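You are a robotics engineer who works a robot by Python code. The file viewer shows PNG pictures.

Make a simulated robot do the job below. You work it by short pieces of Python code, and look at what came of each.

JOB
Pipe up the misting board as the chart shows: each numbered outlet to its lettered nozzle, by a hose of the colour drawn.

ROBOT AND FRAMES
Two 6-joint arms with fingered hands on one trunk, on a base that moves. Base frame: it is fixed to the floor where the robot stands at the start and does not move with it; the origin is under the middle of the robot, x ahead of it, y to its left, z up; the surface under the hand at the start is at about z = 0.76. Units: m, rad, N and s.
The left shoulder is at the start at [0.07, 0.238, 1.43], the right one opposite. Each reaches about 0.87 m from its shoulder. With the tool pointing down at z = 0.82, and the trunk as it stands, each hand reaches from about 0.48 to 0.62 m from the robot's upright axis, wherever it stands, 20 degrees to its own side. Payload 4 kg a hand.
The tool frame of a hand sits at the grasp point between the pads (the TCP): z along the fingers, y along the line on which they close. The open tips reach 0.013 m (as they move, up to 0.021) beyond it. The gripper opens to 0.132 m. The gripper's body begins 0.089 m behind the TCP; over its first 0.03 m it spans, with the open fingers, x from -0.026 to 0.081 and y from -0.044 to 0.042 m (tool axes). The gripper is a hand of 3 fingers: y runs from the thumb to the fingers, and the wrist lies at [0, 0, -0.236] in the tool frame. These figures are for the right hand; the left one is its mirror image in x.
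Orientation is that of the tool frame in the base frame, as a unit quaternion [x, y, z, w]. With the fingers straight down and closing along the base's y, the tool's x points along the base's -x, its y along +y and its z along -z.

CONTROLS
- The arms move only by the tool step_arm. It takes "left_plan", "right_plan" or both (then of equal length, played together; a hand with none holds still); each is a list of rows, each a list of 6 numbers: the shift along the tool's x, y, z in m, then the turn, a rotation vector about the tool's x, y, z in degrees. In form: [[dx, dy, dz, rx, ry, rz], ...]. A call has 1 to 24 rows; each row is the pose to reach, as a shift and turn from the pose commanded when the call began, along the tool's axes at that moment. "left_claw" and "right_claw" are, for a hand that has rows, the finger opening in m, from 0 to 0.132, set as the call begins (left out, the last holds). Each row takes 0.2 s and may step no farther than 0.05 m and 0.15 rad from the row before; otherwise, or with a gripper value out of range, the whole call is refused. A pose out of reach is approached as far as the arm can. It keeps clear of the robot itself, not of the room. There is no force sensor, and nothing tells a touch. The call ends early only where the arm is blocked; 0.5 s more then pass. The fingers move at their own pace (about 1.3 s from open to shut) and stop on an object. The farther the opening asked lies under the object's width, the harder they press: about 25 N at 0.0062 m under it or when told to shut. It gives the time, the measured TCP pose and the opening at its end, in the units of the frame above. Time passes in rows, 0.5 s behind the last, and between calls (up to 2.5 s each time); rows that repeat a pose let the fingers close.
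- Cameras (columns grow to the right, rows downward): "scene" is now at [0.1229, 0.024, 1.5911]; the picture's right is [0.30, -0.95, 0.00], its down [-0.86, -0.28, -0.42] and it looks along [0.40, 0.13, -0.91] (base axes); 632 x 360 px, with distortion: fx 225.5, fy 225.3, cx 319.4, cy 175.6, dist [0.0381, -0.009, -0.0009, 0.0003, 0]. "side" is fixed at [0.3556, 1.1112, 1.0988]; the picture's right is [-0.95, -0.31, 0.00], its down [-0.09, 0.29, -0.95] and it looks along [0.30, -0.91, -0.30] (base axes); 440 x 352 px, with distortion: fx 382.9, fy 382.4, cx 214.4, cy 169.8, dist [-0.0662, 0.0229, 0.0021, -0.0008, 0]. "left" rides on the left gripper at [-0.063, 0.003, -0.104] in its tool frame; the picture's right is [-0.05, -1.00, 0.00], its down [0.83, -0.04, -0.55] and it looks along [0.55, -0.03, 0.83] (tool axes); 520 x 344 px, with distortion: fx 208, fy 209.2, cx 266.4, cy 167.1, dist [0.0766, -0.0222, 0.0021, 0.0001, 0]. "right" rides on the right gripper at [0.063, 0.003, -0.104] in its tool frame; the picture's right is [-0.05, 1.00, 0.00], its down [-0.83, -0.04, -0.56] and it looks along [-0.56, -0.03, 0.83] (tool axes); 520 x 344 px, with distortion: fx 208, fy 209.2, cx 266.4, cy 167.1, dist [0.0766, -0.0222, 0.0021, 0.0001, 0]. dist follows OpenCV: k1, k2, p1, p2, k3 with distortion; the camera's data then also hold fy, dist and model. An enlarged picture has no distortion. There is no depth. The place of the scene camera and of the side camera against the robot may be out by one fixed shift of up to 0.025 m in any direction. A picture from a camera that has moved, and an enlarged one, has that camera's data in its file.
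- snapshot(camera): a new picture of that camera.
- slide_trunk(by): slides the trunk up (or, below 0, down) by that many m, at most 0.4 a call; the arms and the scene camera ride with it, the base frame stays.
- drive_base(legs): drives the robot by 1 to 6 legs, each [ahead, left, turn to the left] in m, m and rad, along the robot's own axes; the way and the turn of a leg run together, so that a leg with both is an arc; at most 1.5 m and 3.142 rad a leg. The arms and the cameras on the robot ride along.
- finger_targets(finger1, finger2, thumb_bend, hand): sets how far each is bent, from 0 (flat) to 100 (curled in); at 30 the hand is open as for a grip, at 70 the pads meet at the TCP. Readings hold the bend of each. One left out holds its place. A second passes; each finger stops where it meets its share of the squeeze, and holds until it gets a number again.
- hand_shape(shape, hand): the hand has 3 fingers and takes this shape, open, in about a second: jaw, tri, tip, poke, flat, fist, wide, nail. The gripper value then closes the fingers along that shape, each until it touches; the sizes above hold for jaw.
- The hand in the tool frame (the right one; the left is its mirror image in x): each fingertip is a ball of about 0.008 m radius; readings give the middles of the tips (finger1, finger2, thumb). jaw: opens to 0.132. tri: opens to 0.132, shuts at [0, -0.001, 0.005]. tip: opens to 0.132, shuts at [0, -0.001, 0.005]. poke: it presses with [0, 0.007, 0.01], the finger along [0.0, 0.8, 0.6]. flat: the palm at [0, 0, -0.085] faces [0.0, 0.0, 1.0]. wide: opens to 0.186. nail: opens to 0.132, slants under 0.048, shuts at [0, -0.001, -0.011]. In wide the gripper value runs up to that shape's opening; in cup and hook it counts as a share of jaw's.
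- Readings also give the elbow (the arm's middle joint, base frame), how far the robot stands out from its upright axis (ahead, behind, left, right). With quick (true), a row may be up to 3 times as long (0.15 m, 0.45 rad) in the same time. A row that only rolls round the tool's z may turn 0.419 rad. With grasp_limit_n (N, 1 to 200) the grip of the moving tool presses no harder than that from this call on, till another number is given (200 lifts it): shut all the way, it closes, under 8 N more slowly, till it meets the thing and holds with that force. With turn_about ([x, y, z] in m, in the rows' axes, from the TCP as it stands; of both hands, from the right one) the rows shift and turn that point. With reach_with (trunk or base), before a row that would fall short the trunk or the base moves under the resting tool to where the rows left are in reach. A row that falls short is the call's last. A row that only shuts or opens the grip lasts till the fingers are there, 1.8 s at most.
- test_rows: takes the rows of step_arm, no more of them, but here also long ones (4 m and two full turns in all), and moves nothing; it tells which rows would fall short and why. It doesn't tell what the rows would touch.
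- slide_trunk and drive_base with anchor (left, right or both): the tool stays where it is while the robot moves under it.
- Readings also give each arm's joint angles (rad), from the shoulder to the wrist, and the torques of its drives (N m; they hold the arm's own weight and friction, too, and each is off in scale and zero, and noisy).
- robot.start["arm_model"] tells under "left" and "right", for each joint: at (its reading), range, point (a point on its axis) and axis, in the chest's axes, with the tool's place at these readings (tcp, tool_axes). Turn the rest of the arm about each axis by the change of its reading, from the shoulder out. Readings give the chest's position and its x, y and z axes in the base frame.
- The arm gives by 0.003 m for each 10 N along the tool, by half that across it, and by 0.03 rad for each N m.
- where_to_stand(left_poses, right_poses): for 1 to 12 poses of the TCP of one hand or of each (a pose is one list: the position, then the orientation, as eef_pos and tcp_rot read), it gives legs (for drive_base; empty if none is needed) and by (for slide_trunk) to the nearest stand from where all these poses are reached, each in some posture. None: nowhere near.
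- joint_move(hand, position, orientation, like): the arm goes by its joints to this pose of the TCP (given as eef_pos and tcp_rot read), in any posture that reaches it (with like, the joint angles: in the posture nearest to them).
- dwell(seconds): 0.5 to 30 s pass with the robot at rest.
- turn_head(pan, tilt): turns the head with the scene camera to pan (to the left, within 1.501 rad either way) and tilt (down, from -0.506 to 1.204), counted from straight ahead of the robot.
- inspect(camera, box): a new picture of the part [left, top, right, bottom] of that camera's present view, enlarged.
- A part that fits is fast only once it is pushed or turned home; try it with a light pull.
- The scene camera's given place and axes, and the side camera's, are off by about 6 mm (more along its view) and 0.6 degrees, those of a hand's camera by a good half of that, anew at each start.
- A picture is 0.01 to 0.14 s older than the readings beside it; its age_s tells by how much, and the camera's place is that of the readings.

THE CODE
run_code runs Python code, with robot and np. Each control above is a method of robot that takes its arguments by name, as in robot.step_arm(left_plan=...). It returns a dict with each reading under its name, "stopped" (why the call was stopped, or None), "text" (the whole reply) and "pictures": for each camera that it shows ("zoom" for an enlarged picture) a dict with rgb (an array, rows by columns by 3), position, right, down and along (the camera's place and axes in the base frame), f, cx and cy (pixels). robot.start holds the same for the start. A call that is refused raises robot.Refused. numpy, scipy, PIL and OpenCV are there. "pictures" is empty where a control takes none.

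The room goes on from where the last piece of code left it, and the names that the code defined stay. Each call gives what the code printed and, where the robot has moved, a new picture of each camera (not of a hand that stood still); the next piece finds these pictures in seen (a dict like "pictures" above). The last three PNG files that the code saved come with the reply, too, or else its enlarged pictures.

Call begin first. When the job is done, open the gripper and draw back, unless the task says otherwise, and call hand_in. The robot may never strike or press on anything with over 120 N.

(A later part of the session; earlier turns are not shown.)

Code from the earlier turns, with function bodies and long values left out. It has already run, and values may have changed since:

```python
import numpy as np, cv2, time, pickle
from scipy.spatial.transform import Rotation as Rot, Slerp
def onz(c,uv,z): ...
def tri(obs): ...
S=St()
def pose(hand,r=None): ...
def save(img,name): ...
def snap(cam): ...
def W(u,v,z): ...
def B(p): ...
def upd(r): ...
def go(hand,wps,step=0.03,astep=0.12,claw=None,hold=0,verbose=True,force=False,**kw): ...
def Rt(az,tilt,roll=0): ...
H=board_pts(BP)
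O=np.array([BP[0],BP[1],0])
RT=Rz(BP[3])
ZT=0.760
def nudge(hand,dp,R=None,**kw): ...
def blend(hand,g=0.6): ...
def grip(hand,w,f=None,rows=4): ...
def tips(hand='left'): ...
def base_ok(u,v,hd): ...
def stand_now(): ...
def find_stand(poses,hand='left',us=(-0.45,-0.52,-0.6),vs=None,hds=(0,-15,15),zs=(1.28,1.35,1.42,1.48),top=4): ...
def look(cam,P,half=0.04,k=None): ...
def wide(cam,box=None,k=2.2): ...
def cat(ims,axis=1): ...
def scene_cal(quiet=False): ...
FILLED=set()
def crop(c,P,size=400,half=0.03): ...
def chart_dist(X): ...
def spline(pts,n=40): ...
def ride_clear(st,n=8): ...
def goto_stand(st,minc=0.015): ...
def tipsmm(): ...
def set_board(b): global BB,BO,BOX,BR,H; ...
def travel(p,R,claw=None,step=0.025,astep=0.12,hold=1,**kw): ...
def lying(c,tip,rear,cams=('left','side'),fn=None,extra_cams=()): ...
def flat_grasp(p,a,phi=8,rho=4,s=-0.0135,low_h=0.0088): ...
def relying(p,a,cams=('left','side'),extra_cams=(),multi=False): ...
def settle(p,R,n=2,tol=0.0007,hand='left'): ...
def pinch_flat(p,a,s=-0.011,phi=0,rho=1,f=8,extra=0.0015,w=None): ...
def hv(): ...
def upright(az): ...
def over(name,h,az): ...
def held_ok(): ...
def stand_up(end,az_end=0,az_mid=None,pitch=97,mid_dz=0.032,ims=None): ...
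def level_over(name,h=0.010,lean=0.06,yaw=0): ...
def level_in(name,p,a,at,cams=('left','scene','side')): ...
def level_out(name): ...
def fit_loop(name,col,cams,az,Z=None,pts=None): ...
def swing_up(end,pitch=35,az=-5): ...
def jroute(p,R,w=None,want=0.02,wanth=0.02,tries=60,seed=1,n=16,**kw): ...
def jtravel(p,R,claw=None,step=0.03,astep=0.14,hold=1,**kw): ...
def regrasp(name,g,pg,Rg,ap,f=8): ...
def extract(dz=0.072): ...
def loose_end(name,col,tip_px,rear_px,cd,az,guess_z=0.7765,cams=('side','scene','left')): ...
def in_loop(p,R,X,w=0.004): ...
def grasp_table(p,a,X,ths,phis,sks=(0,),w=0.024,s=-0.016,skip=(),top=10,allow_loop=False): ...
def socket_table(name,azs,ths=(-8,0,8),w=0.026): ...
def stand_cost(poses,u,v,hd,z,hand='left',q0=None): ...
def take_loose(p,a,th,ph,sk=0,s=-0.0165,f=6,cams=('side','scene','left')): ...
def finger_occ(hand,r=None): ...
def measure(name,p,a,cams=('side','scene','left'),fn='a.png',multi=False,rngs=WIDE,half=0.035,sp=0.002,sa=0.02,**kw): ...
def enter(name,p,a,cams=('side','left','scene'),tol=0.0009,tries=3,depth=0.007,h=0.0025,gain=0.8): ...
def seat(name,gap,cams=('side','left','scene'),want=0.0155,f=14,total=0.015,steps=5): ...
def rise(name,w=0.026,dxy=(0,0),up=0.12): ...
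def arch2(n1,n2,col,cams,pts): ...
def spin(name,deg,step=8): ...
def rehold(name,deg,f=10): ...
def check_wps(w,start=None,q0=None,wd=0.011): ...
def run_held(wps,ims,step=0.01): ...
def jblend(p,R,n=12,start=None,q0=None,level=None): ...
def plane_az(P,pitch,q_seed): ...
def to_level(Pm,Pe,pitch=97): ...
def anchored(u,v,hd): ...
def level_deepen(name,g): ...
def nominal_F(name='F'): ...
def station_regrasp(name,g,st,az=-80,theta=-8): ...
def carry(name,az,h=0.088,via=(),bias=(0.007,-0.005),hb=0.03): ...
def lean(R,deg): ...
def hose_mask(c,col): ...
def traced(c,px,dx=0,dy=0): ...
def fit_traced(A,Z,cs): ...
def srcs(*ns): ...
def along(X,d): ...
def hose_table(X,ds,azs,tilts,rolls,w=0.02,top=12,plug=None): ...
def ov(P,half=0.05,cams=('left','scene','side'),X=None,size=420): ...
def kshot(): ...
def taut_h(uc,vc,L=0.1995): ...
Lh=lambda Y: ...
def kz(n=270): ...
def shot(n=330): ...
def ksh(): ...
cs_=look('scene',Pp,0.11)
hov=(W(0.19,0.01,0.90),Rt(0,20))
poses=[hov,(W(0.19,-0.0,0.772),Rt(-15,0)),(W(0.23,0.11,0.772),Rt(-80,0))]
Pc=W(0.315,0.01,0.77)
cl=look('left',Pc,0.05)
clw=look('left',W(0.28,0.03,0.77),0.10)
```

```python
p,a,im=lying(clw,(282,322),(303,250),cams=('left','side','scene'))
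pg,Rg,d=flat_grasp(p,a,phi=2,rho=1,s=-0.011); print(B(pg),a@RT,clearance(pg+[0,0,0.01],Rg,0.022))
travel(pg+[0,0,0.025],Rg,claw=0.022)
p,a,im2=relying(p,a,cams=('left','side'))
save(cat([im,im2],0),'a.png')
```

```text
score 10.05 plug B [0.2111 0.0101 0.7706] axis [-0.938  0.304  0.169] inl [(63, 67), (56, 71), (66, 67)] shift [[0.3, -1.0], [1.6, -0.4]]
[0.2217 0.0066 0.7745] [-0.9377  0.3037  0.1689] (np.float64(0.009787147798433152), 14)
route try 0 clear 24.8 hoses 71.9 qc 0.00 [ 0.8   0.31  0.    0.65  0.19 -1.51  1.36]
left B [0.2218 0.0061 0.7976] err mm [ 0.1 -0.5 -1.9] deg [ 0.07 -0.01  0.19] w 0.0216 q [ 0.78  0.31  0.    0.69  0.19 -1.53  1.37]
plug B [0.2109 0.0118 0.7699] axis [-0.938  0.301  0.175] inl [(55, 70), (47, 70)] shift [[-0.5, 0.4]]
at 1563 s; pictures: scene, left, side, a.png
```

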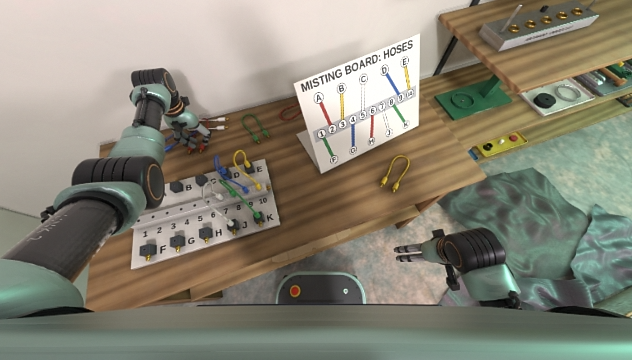

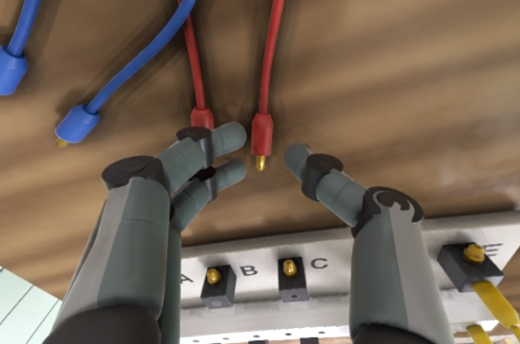

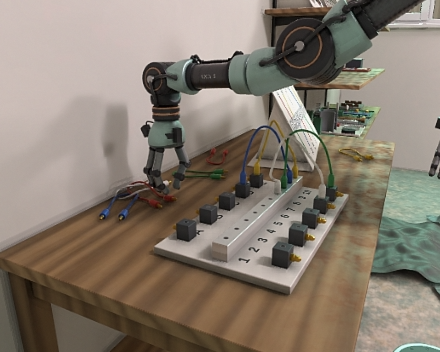

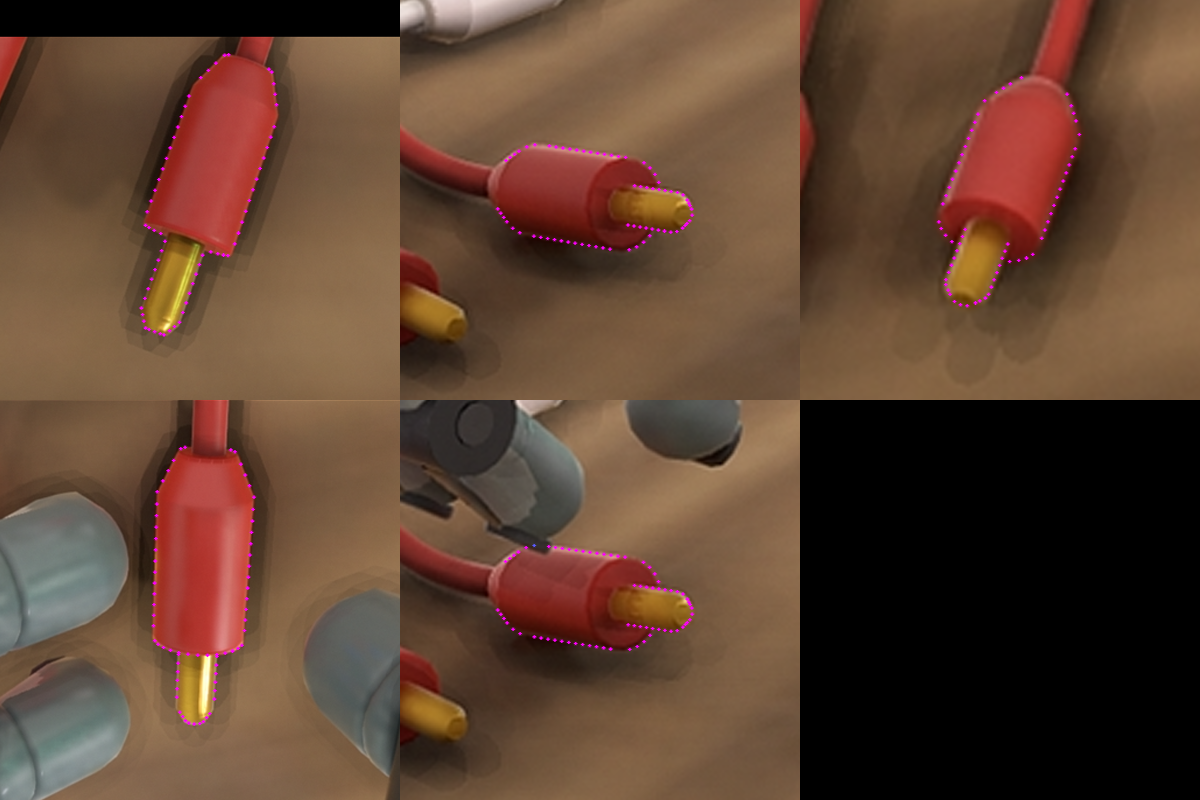

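```python
p,a,ims=pinch_flat(p,a,phi=2)
save(cat(ims+[hv()]),'a.png')
```

```text
tips z [0.7704 0.7704 0.7708] lag 0.6 grip point in tool [ 0.5 -0.4  6.4] a [ 0.99  0.   -0.14] [(57, 68)]
grip 0.0097 [67.0, 68.0, 66.0] [[-12.1, 11.7, 4.7], [11.7, 10.8, 4.9], [-0.1, -14.9, 4.0]]
held: grip point [ 0.4 -1.5  6.3] a [ 0.99 -0.07 -0.14] tips z [0.7703 0.7708 0.771 ]
at 1568 s; pictures: scene, left, side, a.png
```

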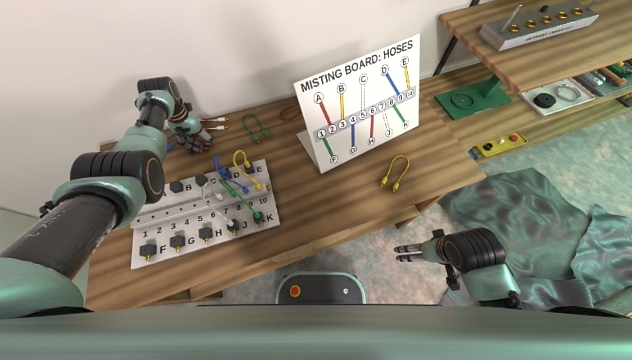

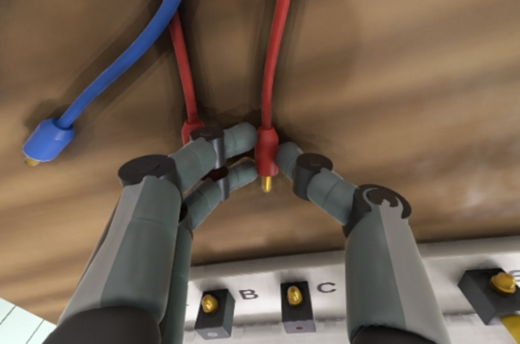

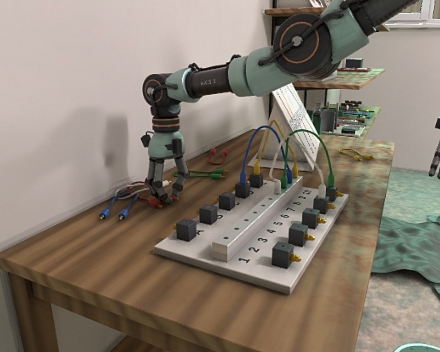

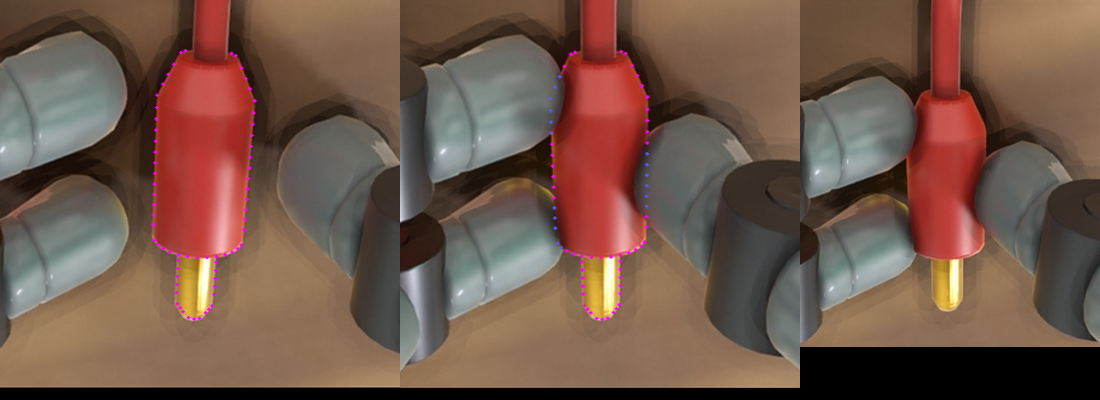

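```python
blend('left',0.7); p0,R0=S.cmd['left']; ims=[]
Pm=W(0.235,0.03,0.835); mid=(Pm,Rt(-12,42)); SL=Slerp([0,1],Rot.from_matrix([R0,mid[1]]))
w0=[(p0+[0,0,0.008],R0)]+[(p0+[0,0,0.008]+(Pm-p0-[0,0,0.008])*t,SL(t).as_matrix()) for t in(0.33,0.66,1)]
check_wps(w0[1:],start=w0[0])
run_held([w0[:2],w0[2:]],ims,step=0.008)
Pp=W(0.26,0.02,0.80)
save(cat([look('side',Pp,0.09)['rgb'],look('scene',Pp,0.10)['rgb']]),'a.png'); save(cat(ims),'b.png')
```

```text
clear 13.8 hoses 83.3 qc 0.0 [ 0.13  0.53  0.    1.51  0.44 -0.91  1.7 ]
[[-12.1, 11.7, 4.7], [11.7, 10.8, 4.9], [-0.1, -14.9, 4.0]] 0.0096
[[-12.1, 11.7, 4.7], [11.7, 10.8, 4.9], [-0.1, -14.9, 4.0]] 0.0096
at 1574 s; pictures: scene, left, side, a.png, b.png
```

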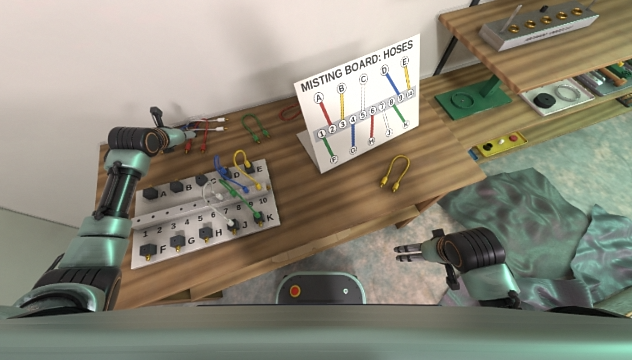

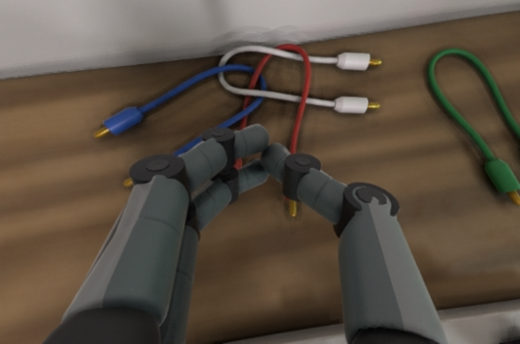

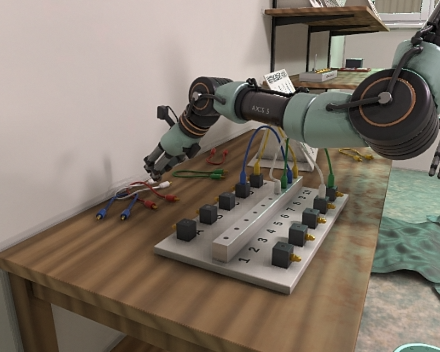

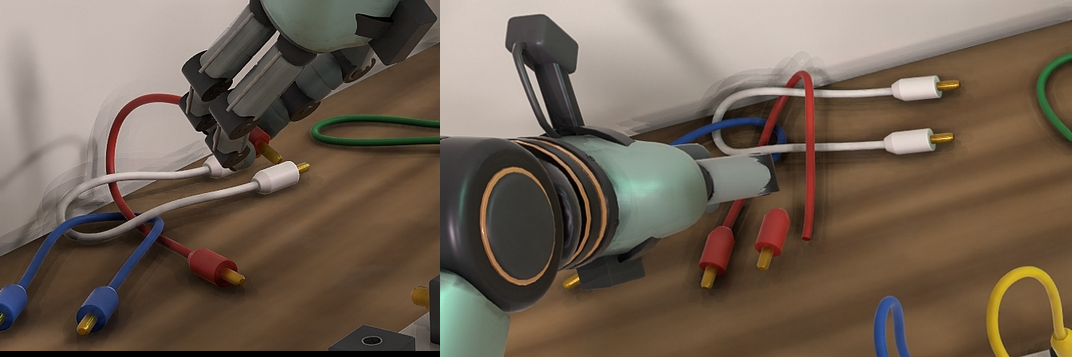

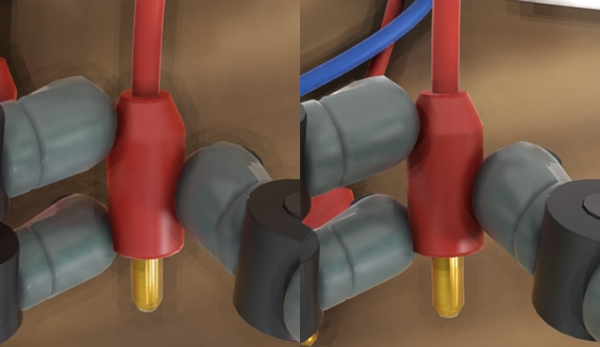

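```python
r=upd(robot.dwell(seconds=1.0)); print(tipsmm(),S.r['left_width'])
grip('left',0.022,rows=4)
nudge('left',RT@np.array([0.0,0,0.03]),verbose=False,hold=2)
cl=look('left',W(0.27,0.02,0.77),0.09)
save(cat([look('side',Pp,0.09)['rgb'],look('scene',Pp,0.10)['rgb']]),'a.png'); save(cl['rgb'],'b.png')
```

```text
[[-12.4, 2.4, 4.5], [12.5, 2.8, 4.4], [0.1, -4.6, 3.4]] 0.0
grip 0.0217 [63.0, 63.0, 63.0] [[-11.8, 19.4, 5.4], [11.6, 19.0, 5.1], [-0.1, -20.4, 3.3]]
at 1578 s; pictures: scene, left, side, a.png, b.png
```

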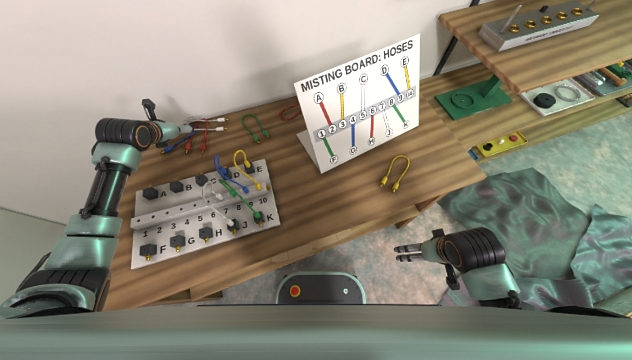

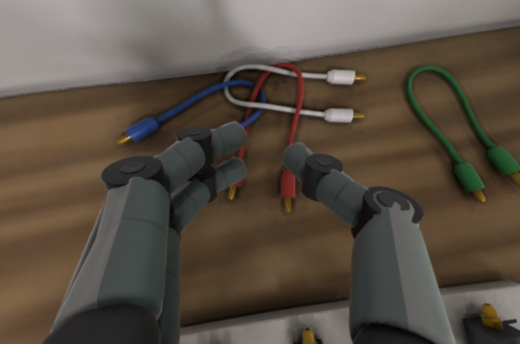

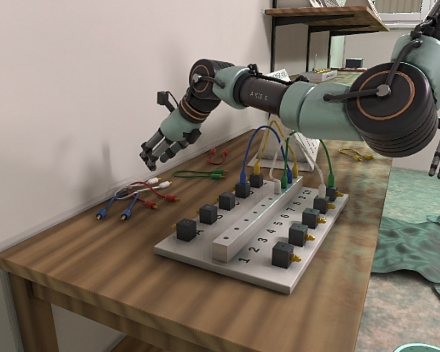

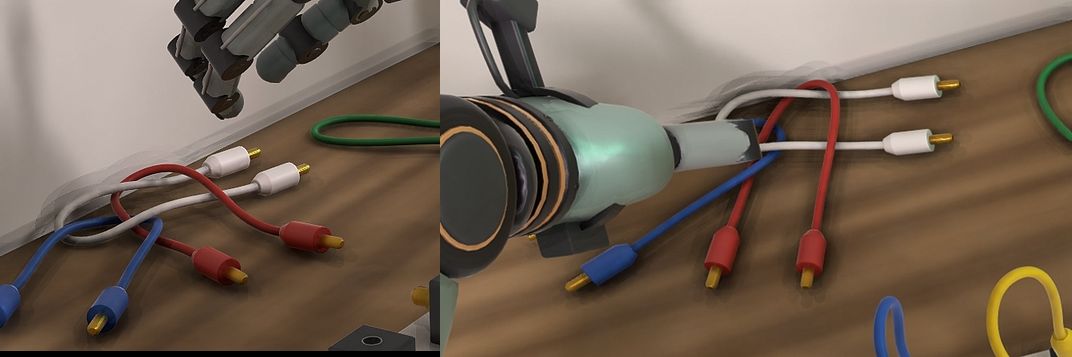

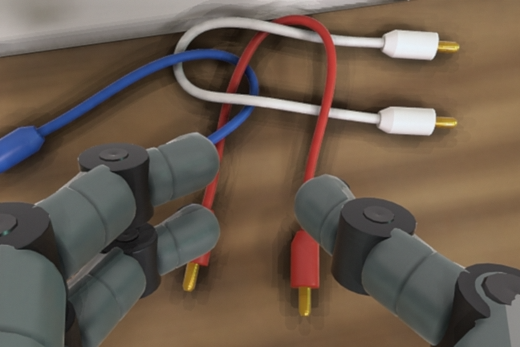

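```python
travel(W(0.22,-0.005,0.90),Rt(-5,40))
Pc=W(0.29,0.0,0.775)
cd=look('side',Pc,0.075); cs_=look('scene',Pc,0.085); cl=look('left',Pc,0.085)
save(cat([cd['rgb'],cl['rgb']]),'a.png'); save(cs_['rgb'],'b.png')
```

```text
route try 0 clear 75.9 hoses 99.2 qc 0.00 [ 0.18  0.45  0.    1.73  0.25 -1.23  1.91]
left B [ 0.2201 -0.0061  0.9001] err mm [ 0.1 -1.1  0.1] deg [-0.01 -0.01  0.09] w 0.0217 q [ 0.18  0.45  0.    1.74  0.25 -1.24  1.91]
at 1581 s; pictures: scene, left, side, a.png, b.png
```

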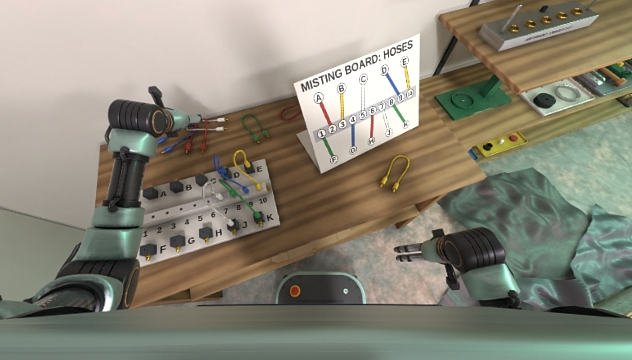

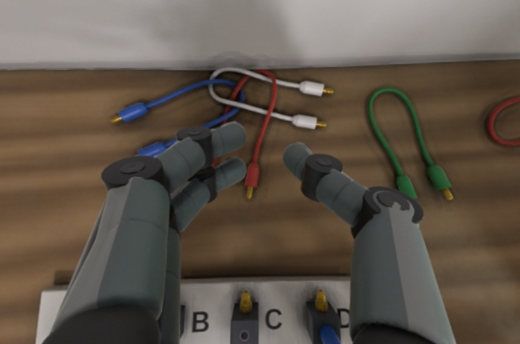

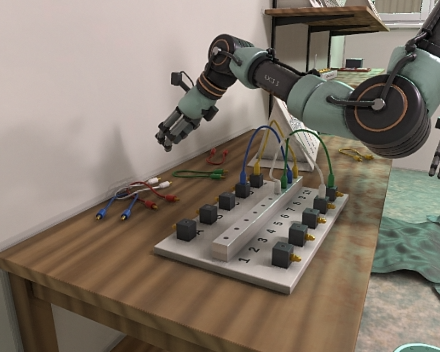

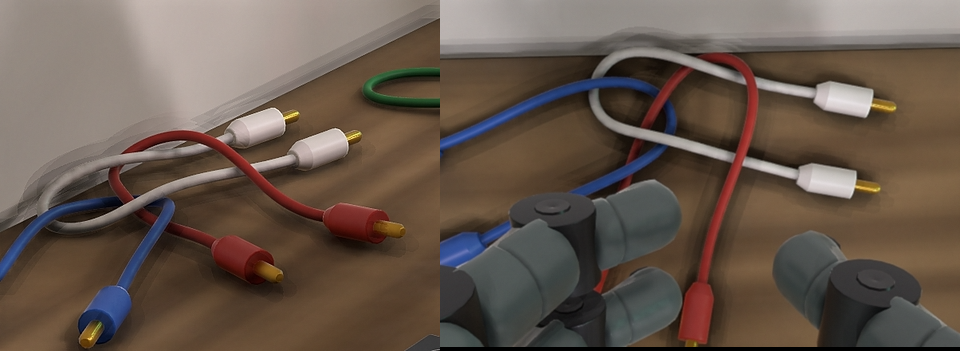

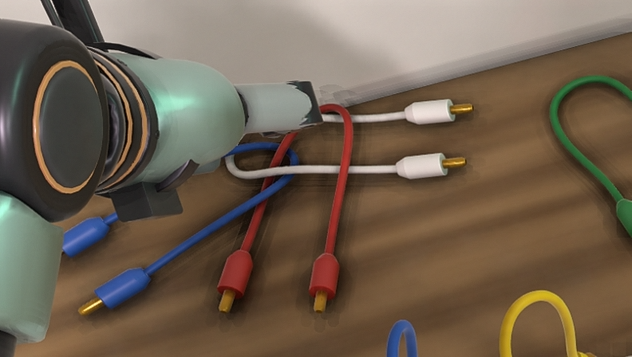

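```python
def epi(c1,poly1,c2,poly2):
    """3D points of a curve traced in two pictures: each point of trace 1 is met by the nearest ray of trace 2"""
    P2=spline(np.c_[np.array(poly2,float),np.zeros(len(poly2))],200)[:,:2]; out=[]
    for q in poly1:
        r=[tri([(c1,q),(c2,q2)]) for q2 in P2[::2]]; k=int(np.argmin([max(x[1]) for x in r])); out.append(r[k][0])
    return np.array(out)
sr=[(325,216),(290,205),(262,182),(235,157),(205,140),(170,134),(135,145),(116,170)]
lr=[(701-440,284),(712-440,235),(728-440,190),(742-440,150),(750-440,115),(751-440,88),(740-440,66)]
Rr=epi(cl,lr,cd,sr); print(np.round(B(Rr),4))
wf=epi(cl,[(797-440,175),(760-440,165),(720-440,156),(680-440,144),(640-440,134)],cd,[(295,160),(255,169),(210,176),(170,188),(130,208),(100,224)]); print(np.round(B(wf),4))
wb=epi(cl,[(815-440,93),(780-440,87),(730-440,75),(690-440,60),(650-440,52)],cd,[(228,138),(190,150),(150,155),(110,162),(70,178)]); print(np.round(B(wb),4))
print('table edge',B(onz(cl,(100,53),0.76)),B(onz(cl,(450,49),0.76)))
for px in[(843-440,99),(826-440,181)]: print(B(onz(cl,px,0.767)))
```

```text
[[ 0.236   0.0017  0.7662]
 [ 0.2598 -0.0052  0.7648]
 [ 0.2812 -0.0139  0.77  ]
 [ 0.2995 -0.0213  0.7752]
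 [ 0.3159 -0.0261  0.7776]
 [ 0.3296 -0.0271  0.7783]
 [ 0.3414 -0.0224  0.7777]]
[[ 0.2893 -0.0495  0.7652]
 [ 0.2946 -0.0308  0.7668]
 [ 0.2985 -0.0107  0.7704]
 [ 0.305   0.0088  0.7713]
 [ 0.312   0.0286  0.7684]]
[[ 0.3326 -0.0615  0.7655]
 [ 0.336  -0.0435  0.7659]
 [ 0.341  -0.0177  0.7701]
 [ 0.3484  0.0022  0.7721]
 [ 0.354   0.0221  0.7705]]
table edge [0.3611 0.0802 0.76  ] [ 0.3591 -0.1051  0.76  ]
[ 0.3282 -0.0755  0.767 ]
[ 0.285  -0.0638  0.767 ]
at 1581 s; pictures: none, as the robot has not moved
```

```python
UW=0.355
def world_dist(X,skip=()):
    off=np.maximum(-0.235-X[:,0],X[:,1]-0.36); d=np.minimum(np.where(off>0,np.hypot(np.maximum(X[:,2]-ZT,0),off),X[:,2]-ZT),UW-X[:,0])
    Xw=X@RT.T+O; Y=(Xw-BO)@BR
    for c,h in BOX:
        q=np.abs(Y-c)-h; d=np.minimum(d,np.linalg.norm(np.maximum(q,0),axis=1)+np.minimum(q.max(1),0))
    for n in FILLED:
        if n in skip: continue
        q=Xw-H[n]; d=np.minimum(d,np.hypot(np.hypot(q[:,0],q[:,1]),np.maximum(q[:,2]-0.022,0))-0.007)
    return np.minimum(d,chart_dist(X))
Rg=Rt(-15,26); m=W(0.320,-0.0265,0.7762); pg=m-Rg@[0,0,0.004]
print(clearance(pg,Rg,0.016),clearance(pg+[0,0,0.02],Rg,0.016),stand_cost([(pg,Rg)],*stand_now()))
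travel(pg+[0,0,0.025],Rg,claw=0.016); print(settle(pg+[0,0,0.025],Rg))
Xr=spline(Rr,30)
save(ov(m,0.04,X=Xr,cams=('left','side','scene')),'a.png')
```

```text
(np.float64(-0.00011652254907989785), 31) (np.float64(0.011200065509411786), 60) (6.155494477281782e-08, [array([ 0.7792,  0.2951,  0.    ,  0.5506,  0.3084, -0.9125,  1.3591])])
route try 0 clear 10.8 hoses 70.3 qc 0.00 [ 0.76  0.3   0.    0.67  0.3  -1.01  1.39]
left B [ 0.3181 -0.0259  0.8043] err mm [-0.2  0.1 -0.5] deg [-0.13 -0.3   0.05] w 0.015 q [ 0.73  0.3   0.    0.72  0.3  -1.03  1.4 ]
[-0.1954  0.125  -0.4952]
at 1584 s; pictures: scene, left, side, a.png
```

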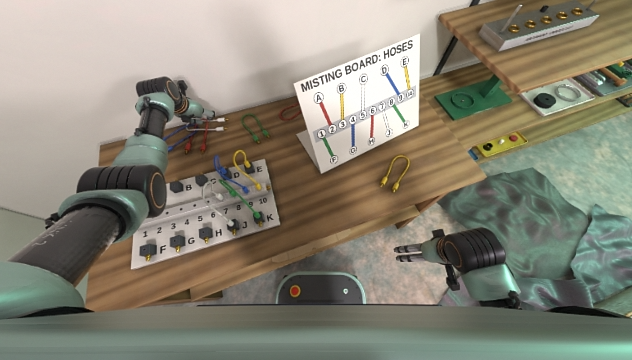

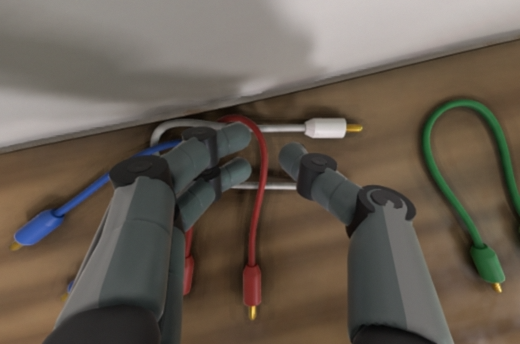

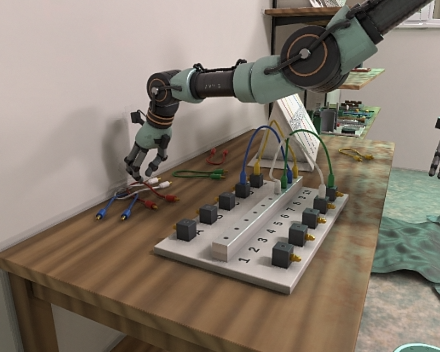

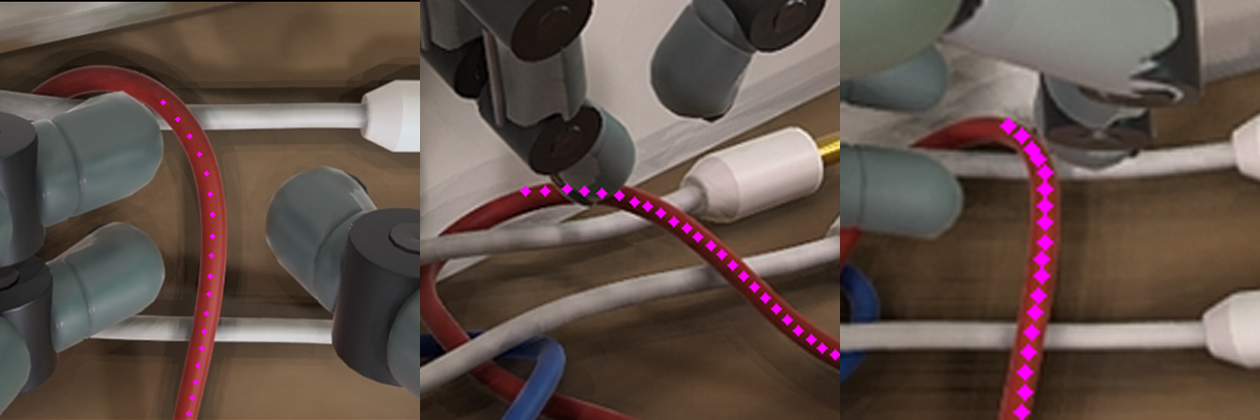

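```python
nudge('left',[0,0,-0.0255],step=0.005,hold=3); print(B(tips('left')))
i0=ov(m,0.04,cams=('left','side'))
grip('left',0,f=4,rows=9); i1=ov(m,0.04,cams=('left','side'))
nudge('left',RT@np.array([-0.003,0,0.02]),step=0.005,hold=3); print(tipsmm())
i2=ov(m+[0,0,0.01],0.05,cams=('left','side'))
save(cat([cat([i0,i1]),i2],0),'a.png')
```

```text
left B [ 0.3182 -0.0255  0.78  ] err mm [-0.2  0.5  0.7] deg [ 0.13 -0.2  -0.01] w 0.0154 q [ 0.78  0.29  0.    0.57  0.3  -0.92  1.37]
[[ 0.3356 -0.0136  0.7804]
 [ 0.3143 -0.0088  0.7695]
 [ 0.3156 -0.0419  0.7758]]
grip 0.0 [69.0, 70.0, 70.0] [[-11.9, 7.2, 6.8], [12.2, 7.1, 4.8], [0.9, -8.2, 5.3]]
left B [ 0.3153 -0.0253  0.7989] err mm [-0.   0.7 -0.4] deg [ 0.11 -0.09  0.09] w 0.0 q [ 0.72  0.3   0.    0.73  0.3  -1.02  1.41]
[[-11.9, 7.2, 6.8], [11.7, 6.2, 4.8], [0.9, -8.2, 5.3]]
at 1591 s; pictures: scene, left, side, a.png
```

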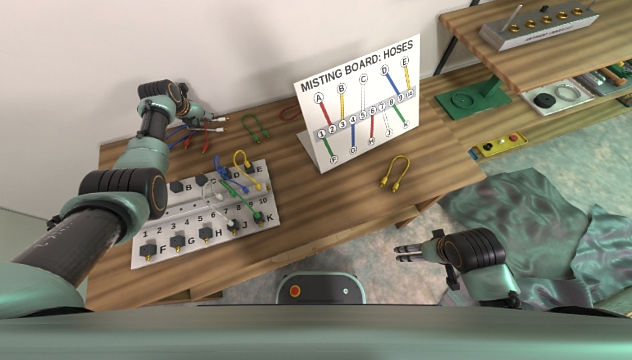

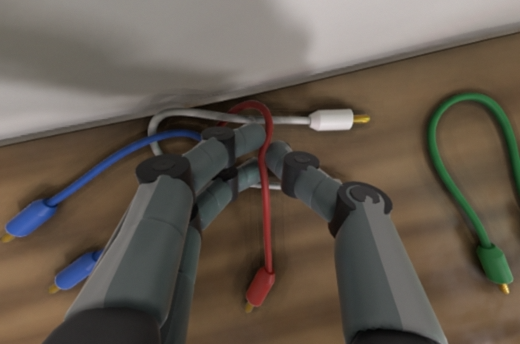

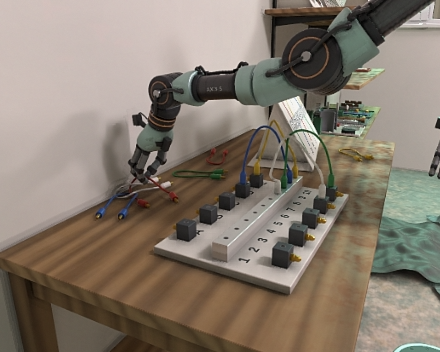

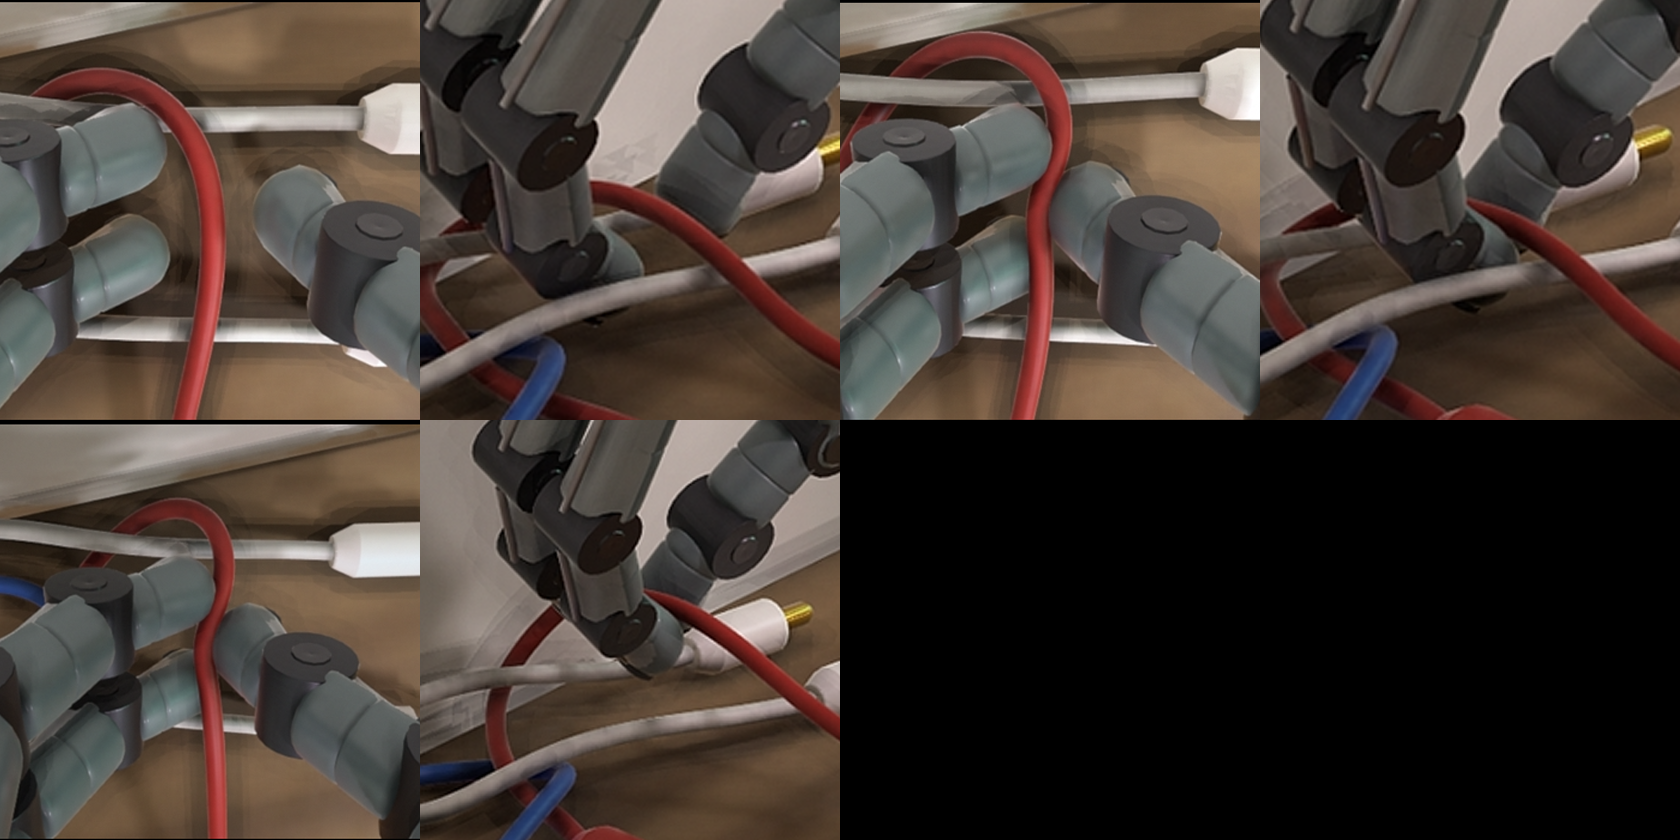

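```python
ims=[]
for z,v in[(0.835,-0.015),(0.87,-0.005),(0.905,0.0),(0.94,0.0)]:
    go('left',(W(0.313,v,z),Rg),step=0.007,hold=2,verbose=False); print(tipsmm())
    ims.append(cat([crop(look('side',W(0.3,0.01,0.83),0.11),W(0.3,0.01,0.83),400,0.11),cv2.resize(snap('left')['rgb'][:,90:434],(400,400))],0))
save(cat(ims),'a.png')
```

```text
[[-11.9, 7.2, 6.8], [11.7, 6.2, 4.8], [0.9, -8.2, 5.3]]
[[-11.9, 7.2, 6.8], [11.7, 6.2, 4.8], [0.9, -8.2, 5.3]]
[[-11.9, 7.2, 6.8], [11.7, 6.2, 4.8], [0.9, -8.2, 5.3]]
[[-11.9, 7.2, 6.8], [11.7, 6.2, 4.8], [0.9, -8.2, 5.3]]
at 1601 s; pictures: scene, left, side, a.png
```

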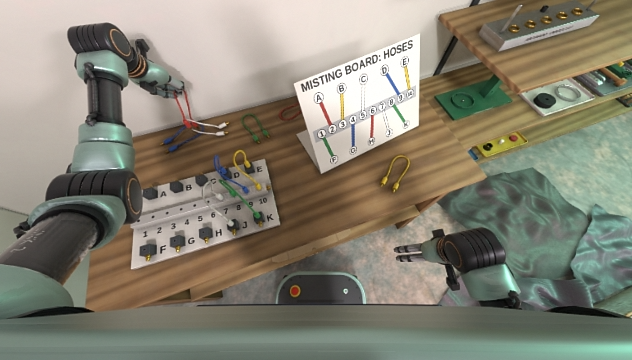

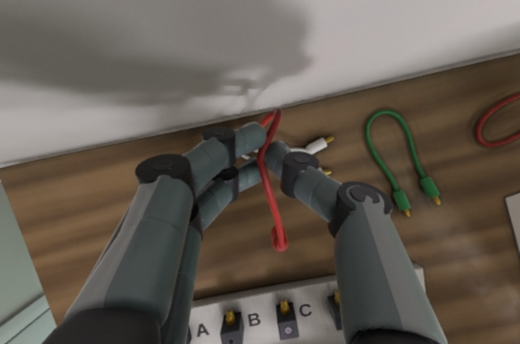

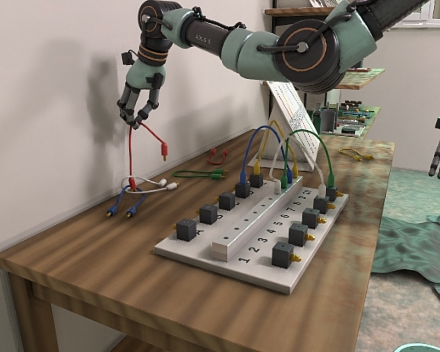

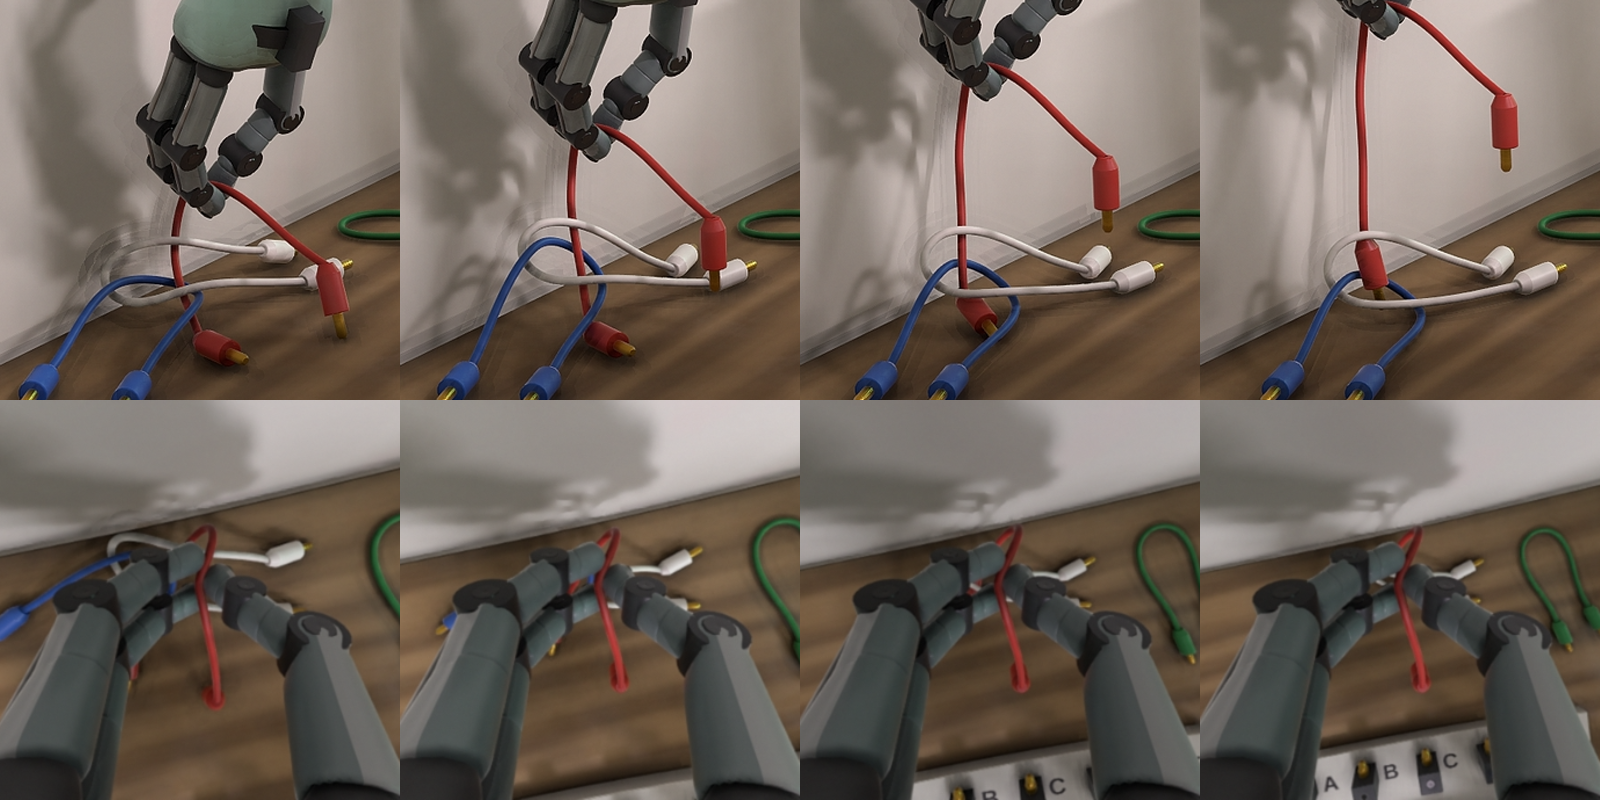

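```python
ims=[]
for u,z,v in[(0.305,0.965,0.0),(0.29,0.99,0.005)]:
    go('left',(W(u,v,z),Rg),step=0.007,hold=4,verbose=False); print(tipsmm())
    ims.append(crop(look('side',W(0.3,0.01,0.88),0.135),W(0.3,0.01,0.88),520,0.135))
ims.append(look('scene',W(0.29,0.0,0.88),0.10)['rgb'])
save(cat(ims),'a.png')
```

```text
[[-11.9, 7.2, 6.8], [11.7, 6.2, 4.8], [0.9, -8.2, 5.3]]
[[-11.9, 7.2, 6.8], [11.7, 6.2, 4.8], [0.9, -8.2, 5.3]]
at 1606 s; pictures: scene, left, side, a.png
```

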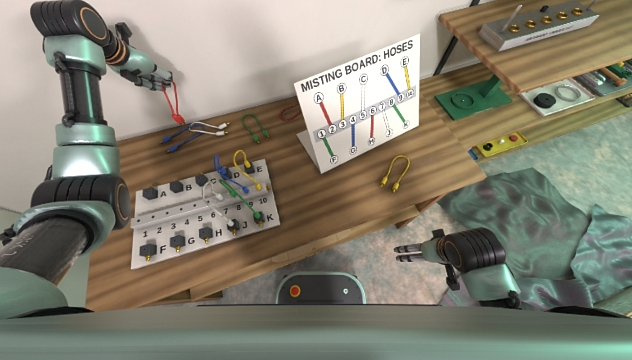

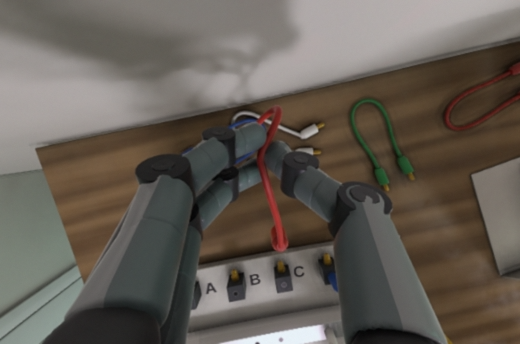

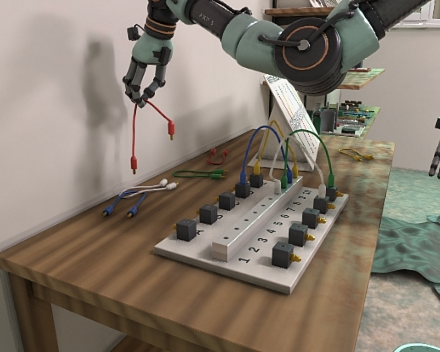

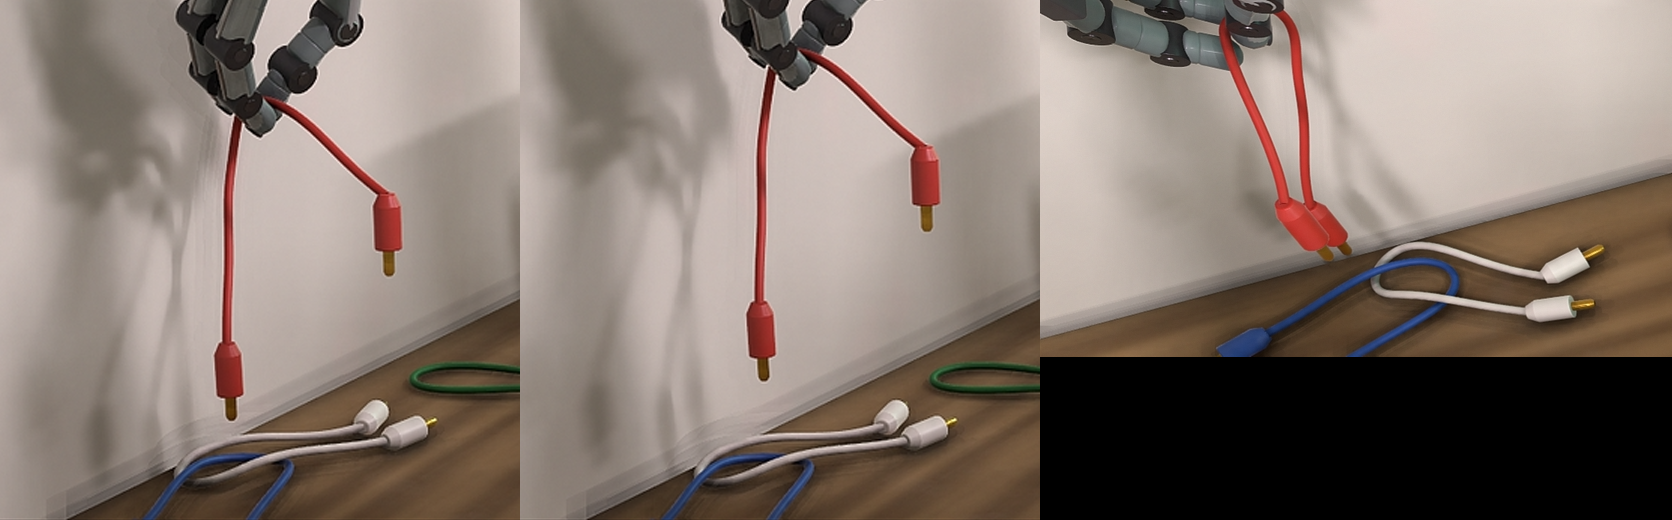

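```python
go('left',(W(0.22,0.01,0.99),Rg),step=0.015,hold=1,verbose=False)
st=(-0.485,0.02,-20,1.28); print(ride_clear(st),base_ok(*st[:3])); goto_stand(st)
Rl=Rt(-8,26)
w=[(W(0.20,0.235,0.96),Rl),(W(0.20,0.235,0.935),Rl)]
w2=[(W(0.215,0.235,0.905),Rl),(W(0.24,0.235,0.87),Rl),(W(0.265,0.235,0.83),Rl),(W(0.285,0.235,0.795),Rl),(W(0.29,0.235,0.779),Rl)]
check_wps(w+w2)
go('left',w,step=0.012,hold=5); ims=[]
def sh(P,h=0.11): return crop(look('side',P,h),P,380,h)
ims.append(sh(W(0.2,0.24,0.85)))
for x in w2[:3]:
    go('left',x,step=0.008,hold=2,verbose=False); ims.append(sh(W(0.2,0.24,0.83)))
save(cat(ims),'a.png')
```

```text
[np.float64(0.07936528880278339), np.float64(0.16865063242434183)] True
base B [-0.485   0.0178] hd -19.97
clear -0.9 hoses 258.9 qc 0.0 [ 0.57  0.39  0.    0.88  0.34 -1.03  1.53]
left B [0.1988 0.2341 0.9352] err mm [-1.2 -0.9  0.2] deg [-0.02  0.09 -0.12] w 0.0 q [ 0.28  0.63  0.    1.74  0.53 -1.56  1.86]
at 1618 s; pictures: scene, right, left, side, a.png
```

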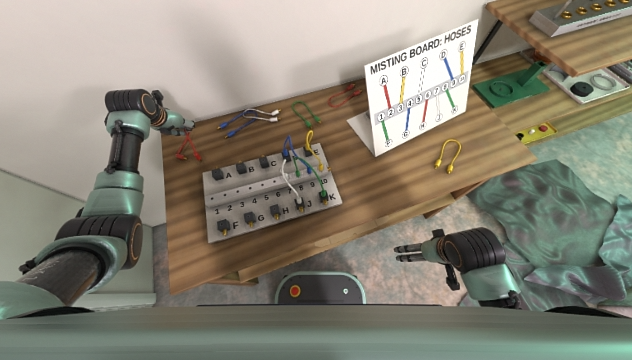

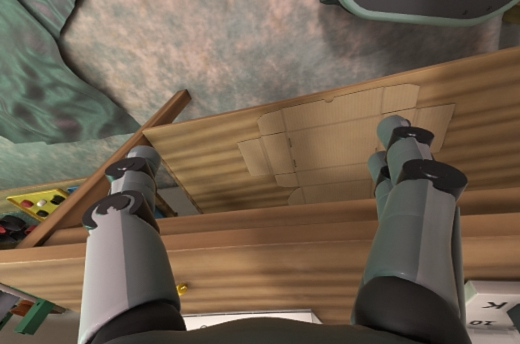

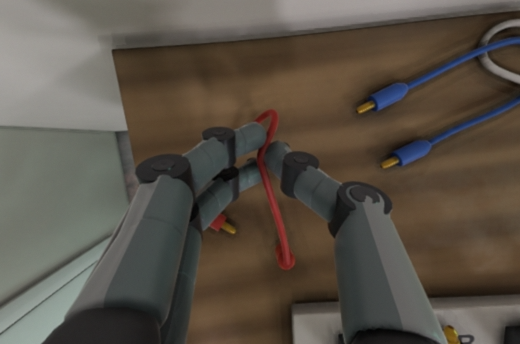

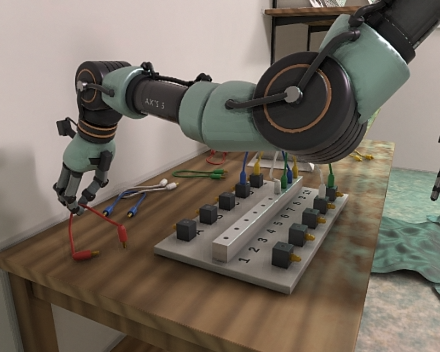

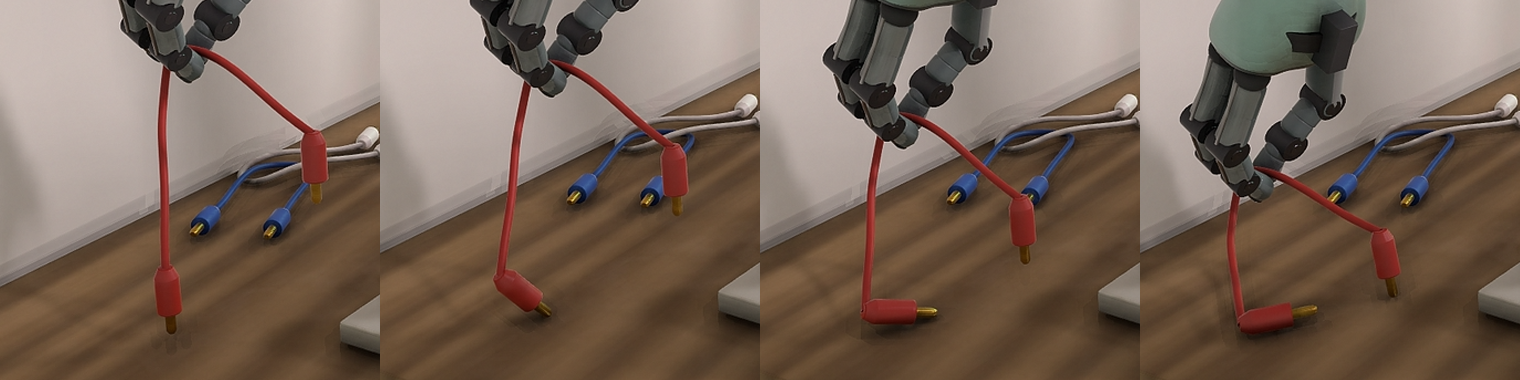

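```python
ims=[]
w3=[(W(0.28,0.235,0.805),Rl),(W(0.295,0.235,0.788),Rl),(W(0.31,0.235,0.7805),Rl)]
check_wps(w3)
for x in w3:
    go('left',x,step=0.006,hold=2,verbose=False); ims.append(cat([sh(W(0.25,0.25,0.79),0.09),cv2.resize(snap('left')['rgb'][:,90:434],(380,380))],0))
save(cat(ims),'a.png')
```

```text
clear 0.6 hoses 257.5 qc 0.0 [ 0.68  0.37  0.    0.69  0.33 -0.96  1.47]
at 1625 s; pictures: scene, left, side, a.png
```

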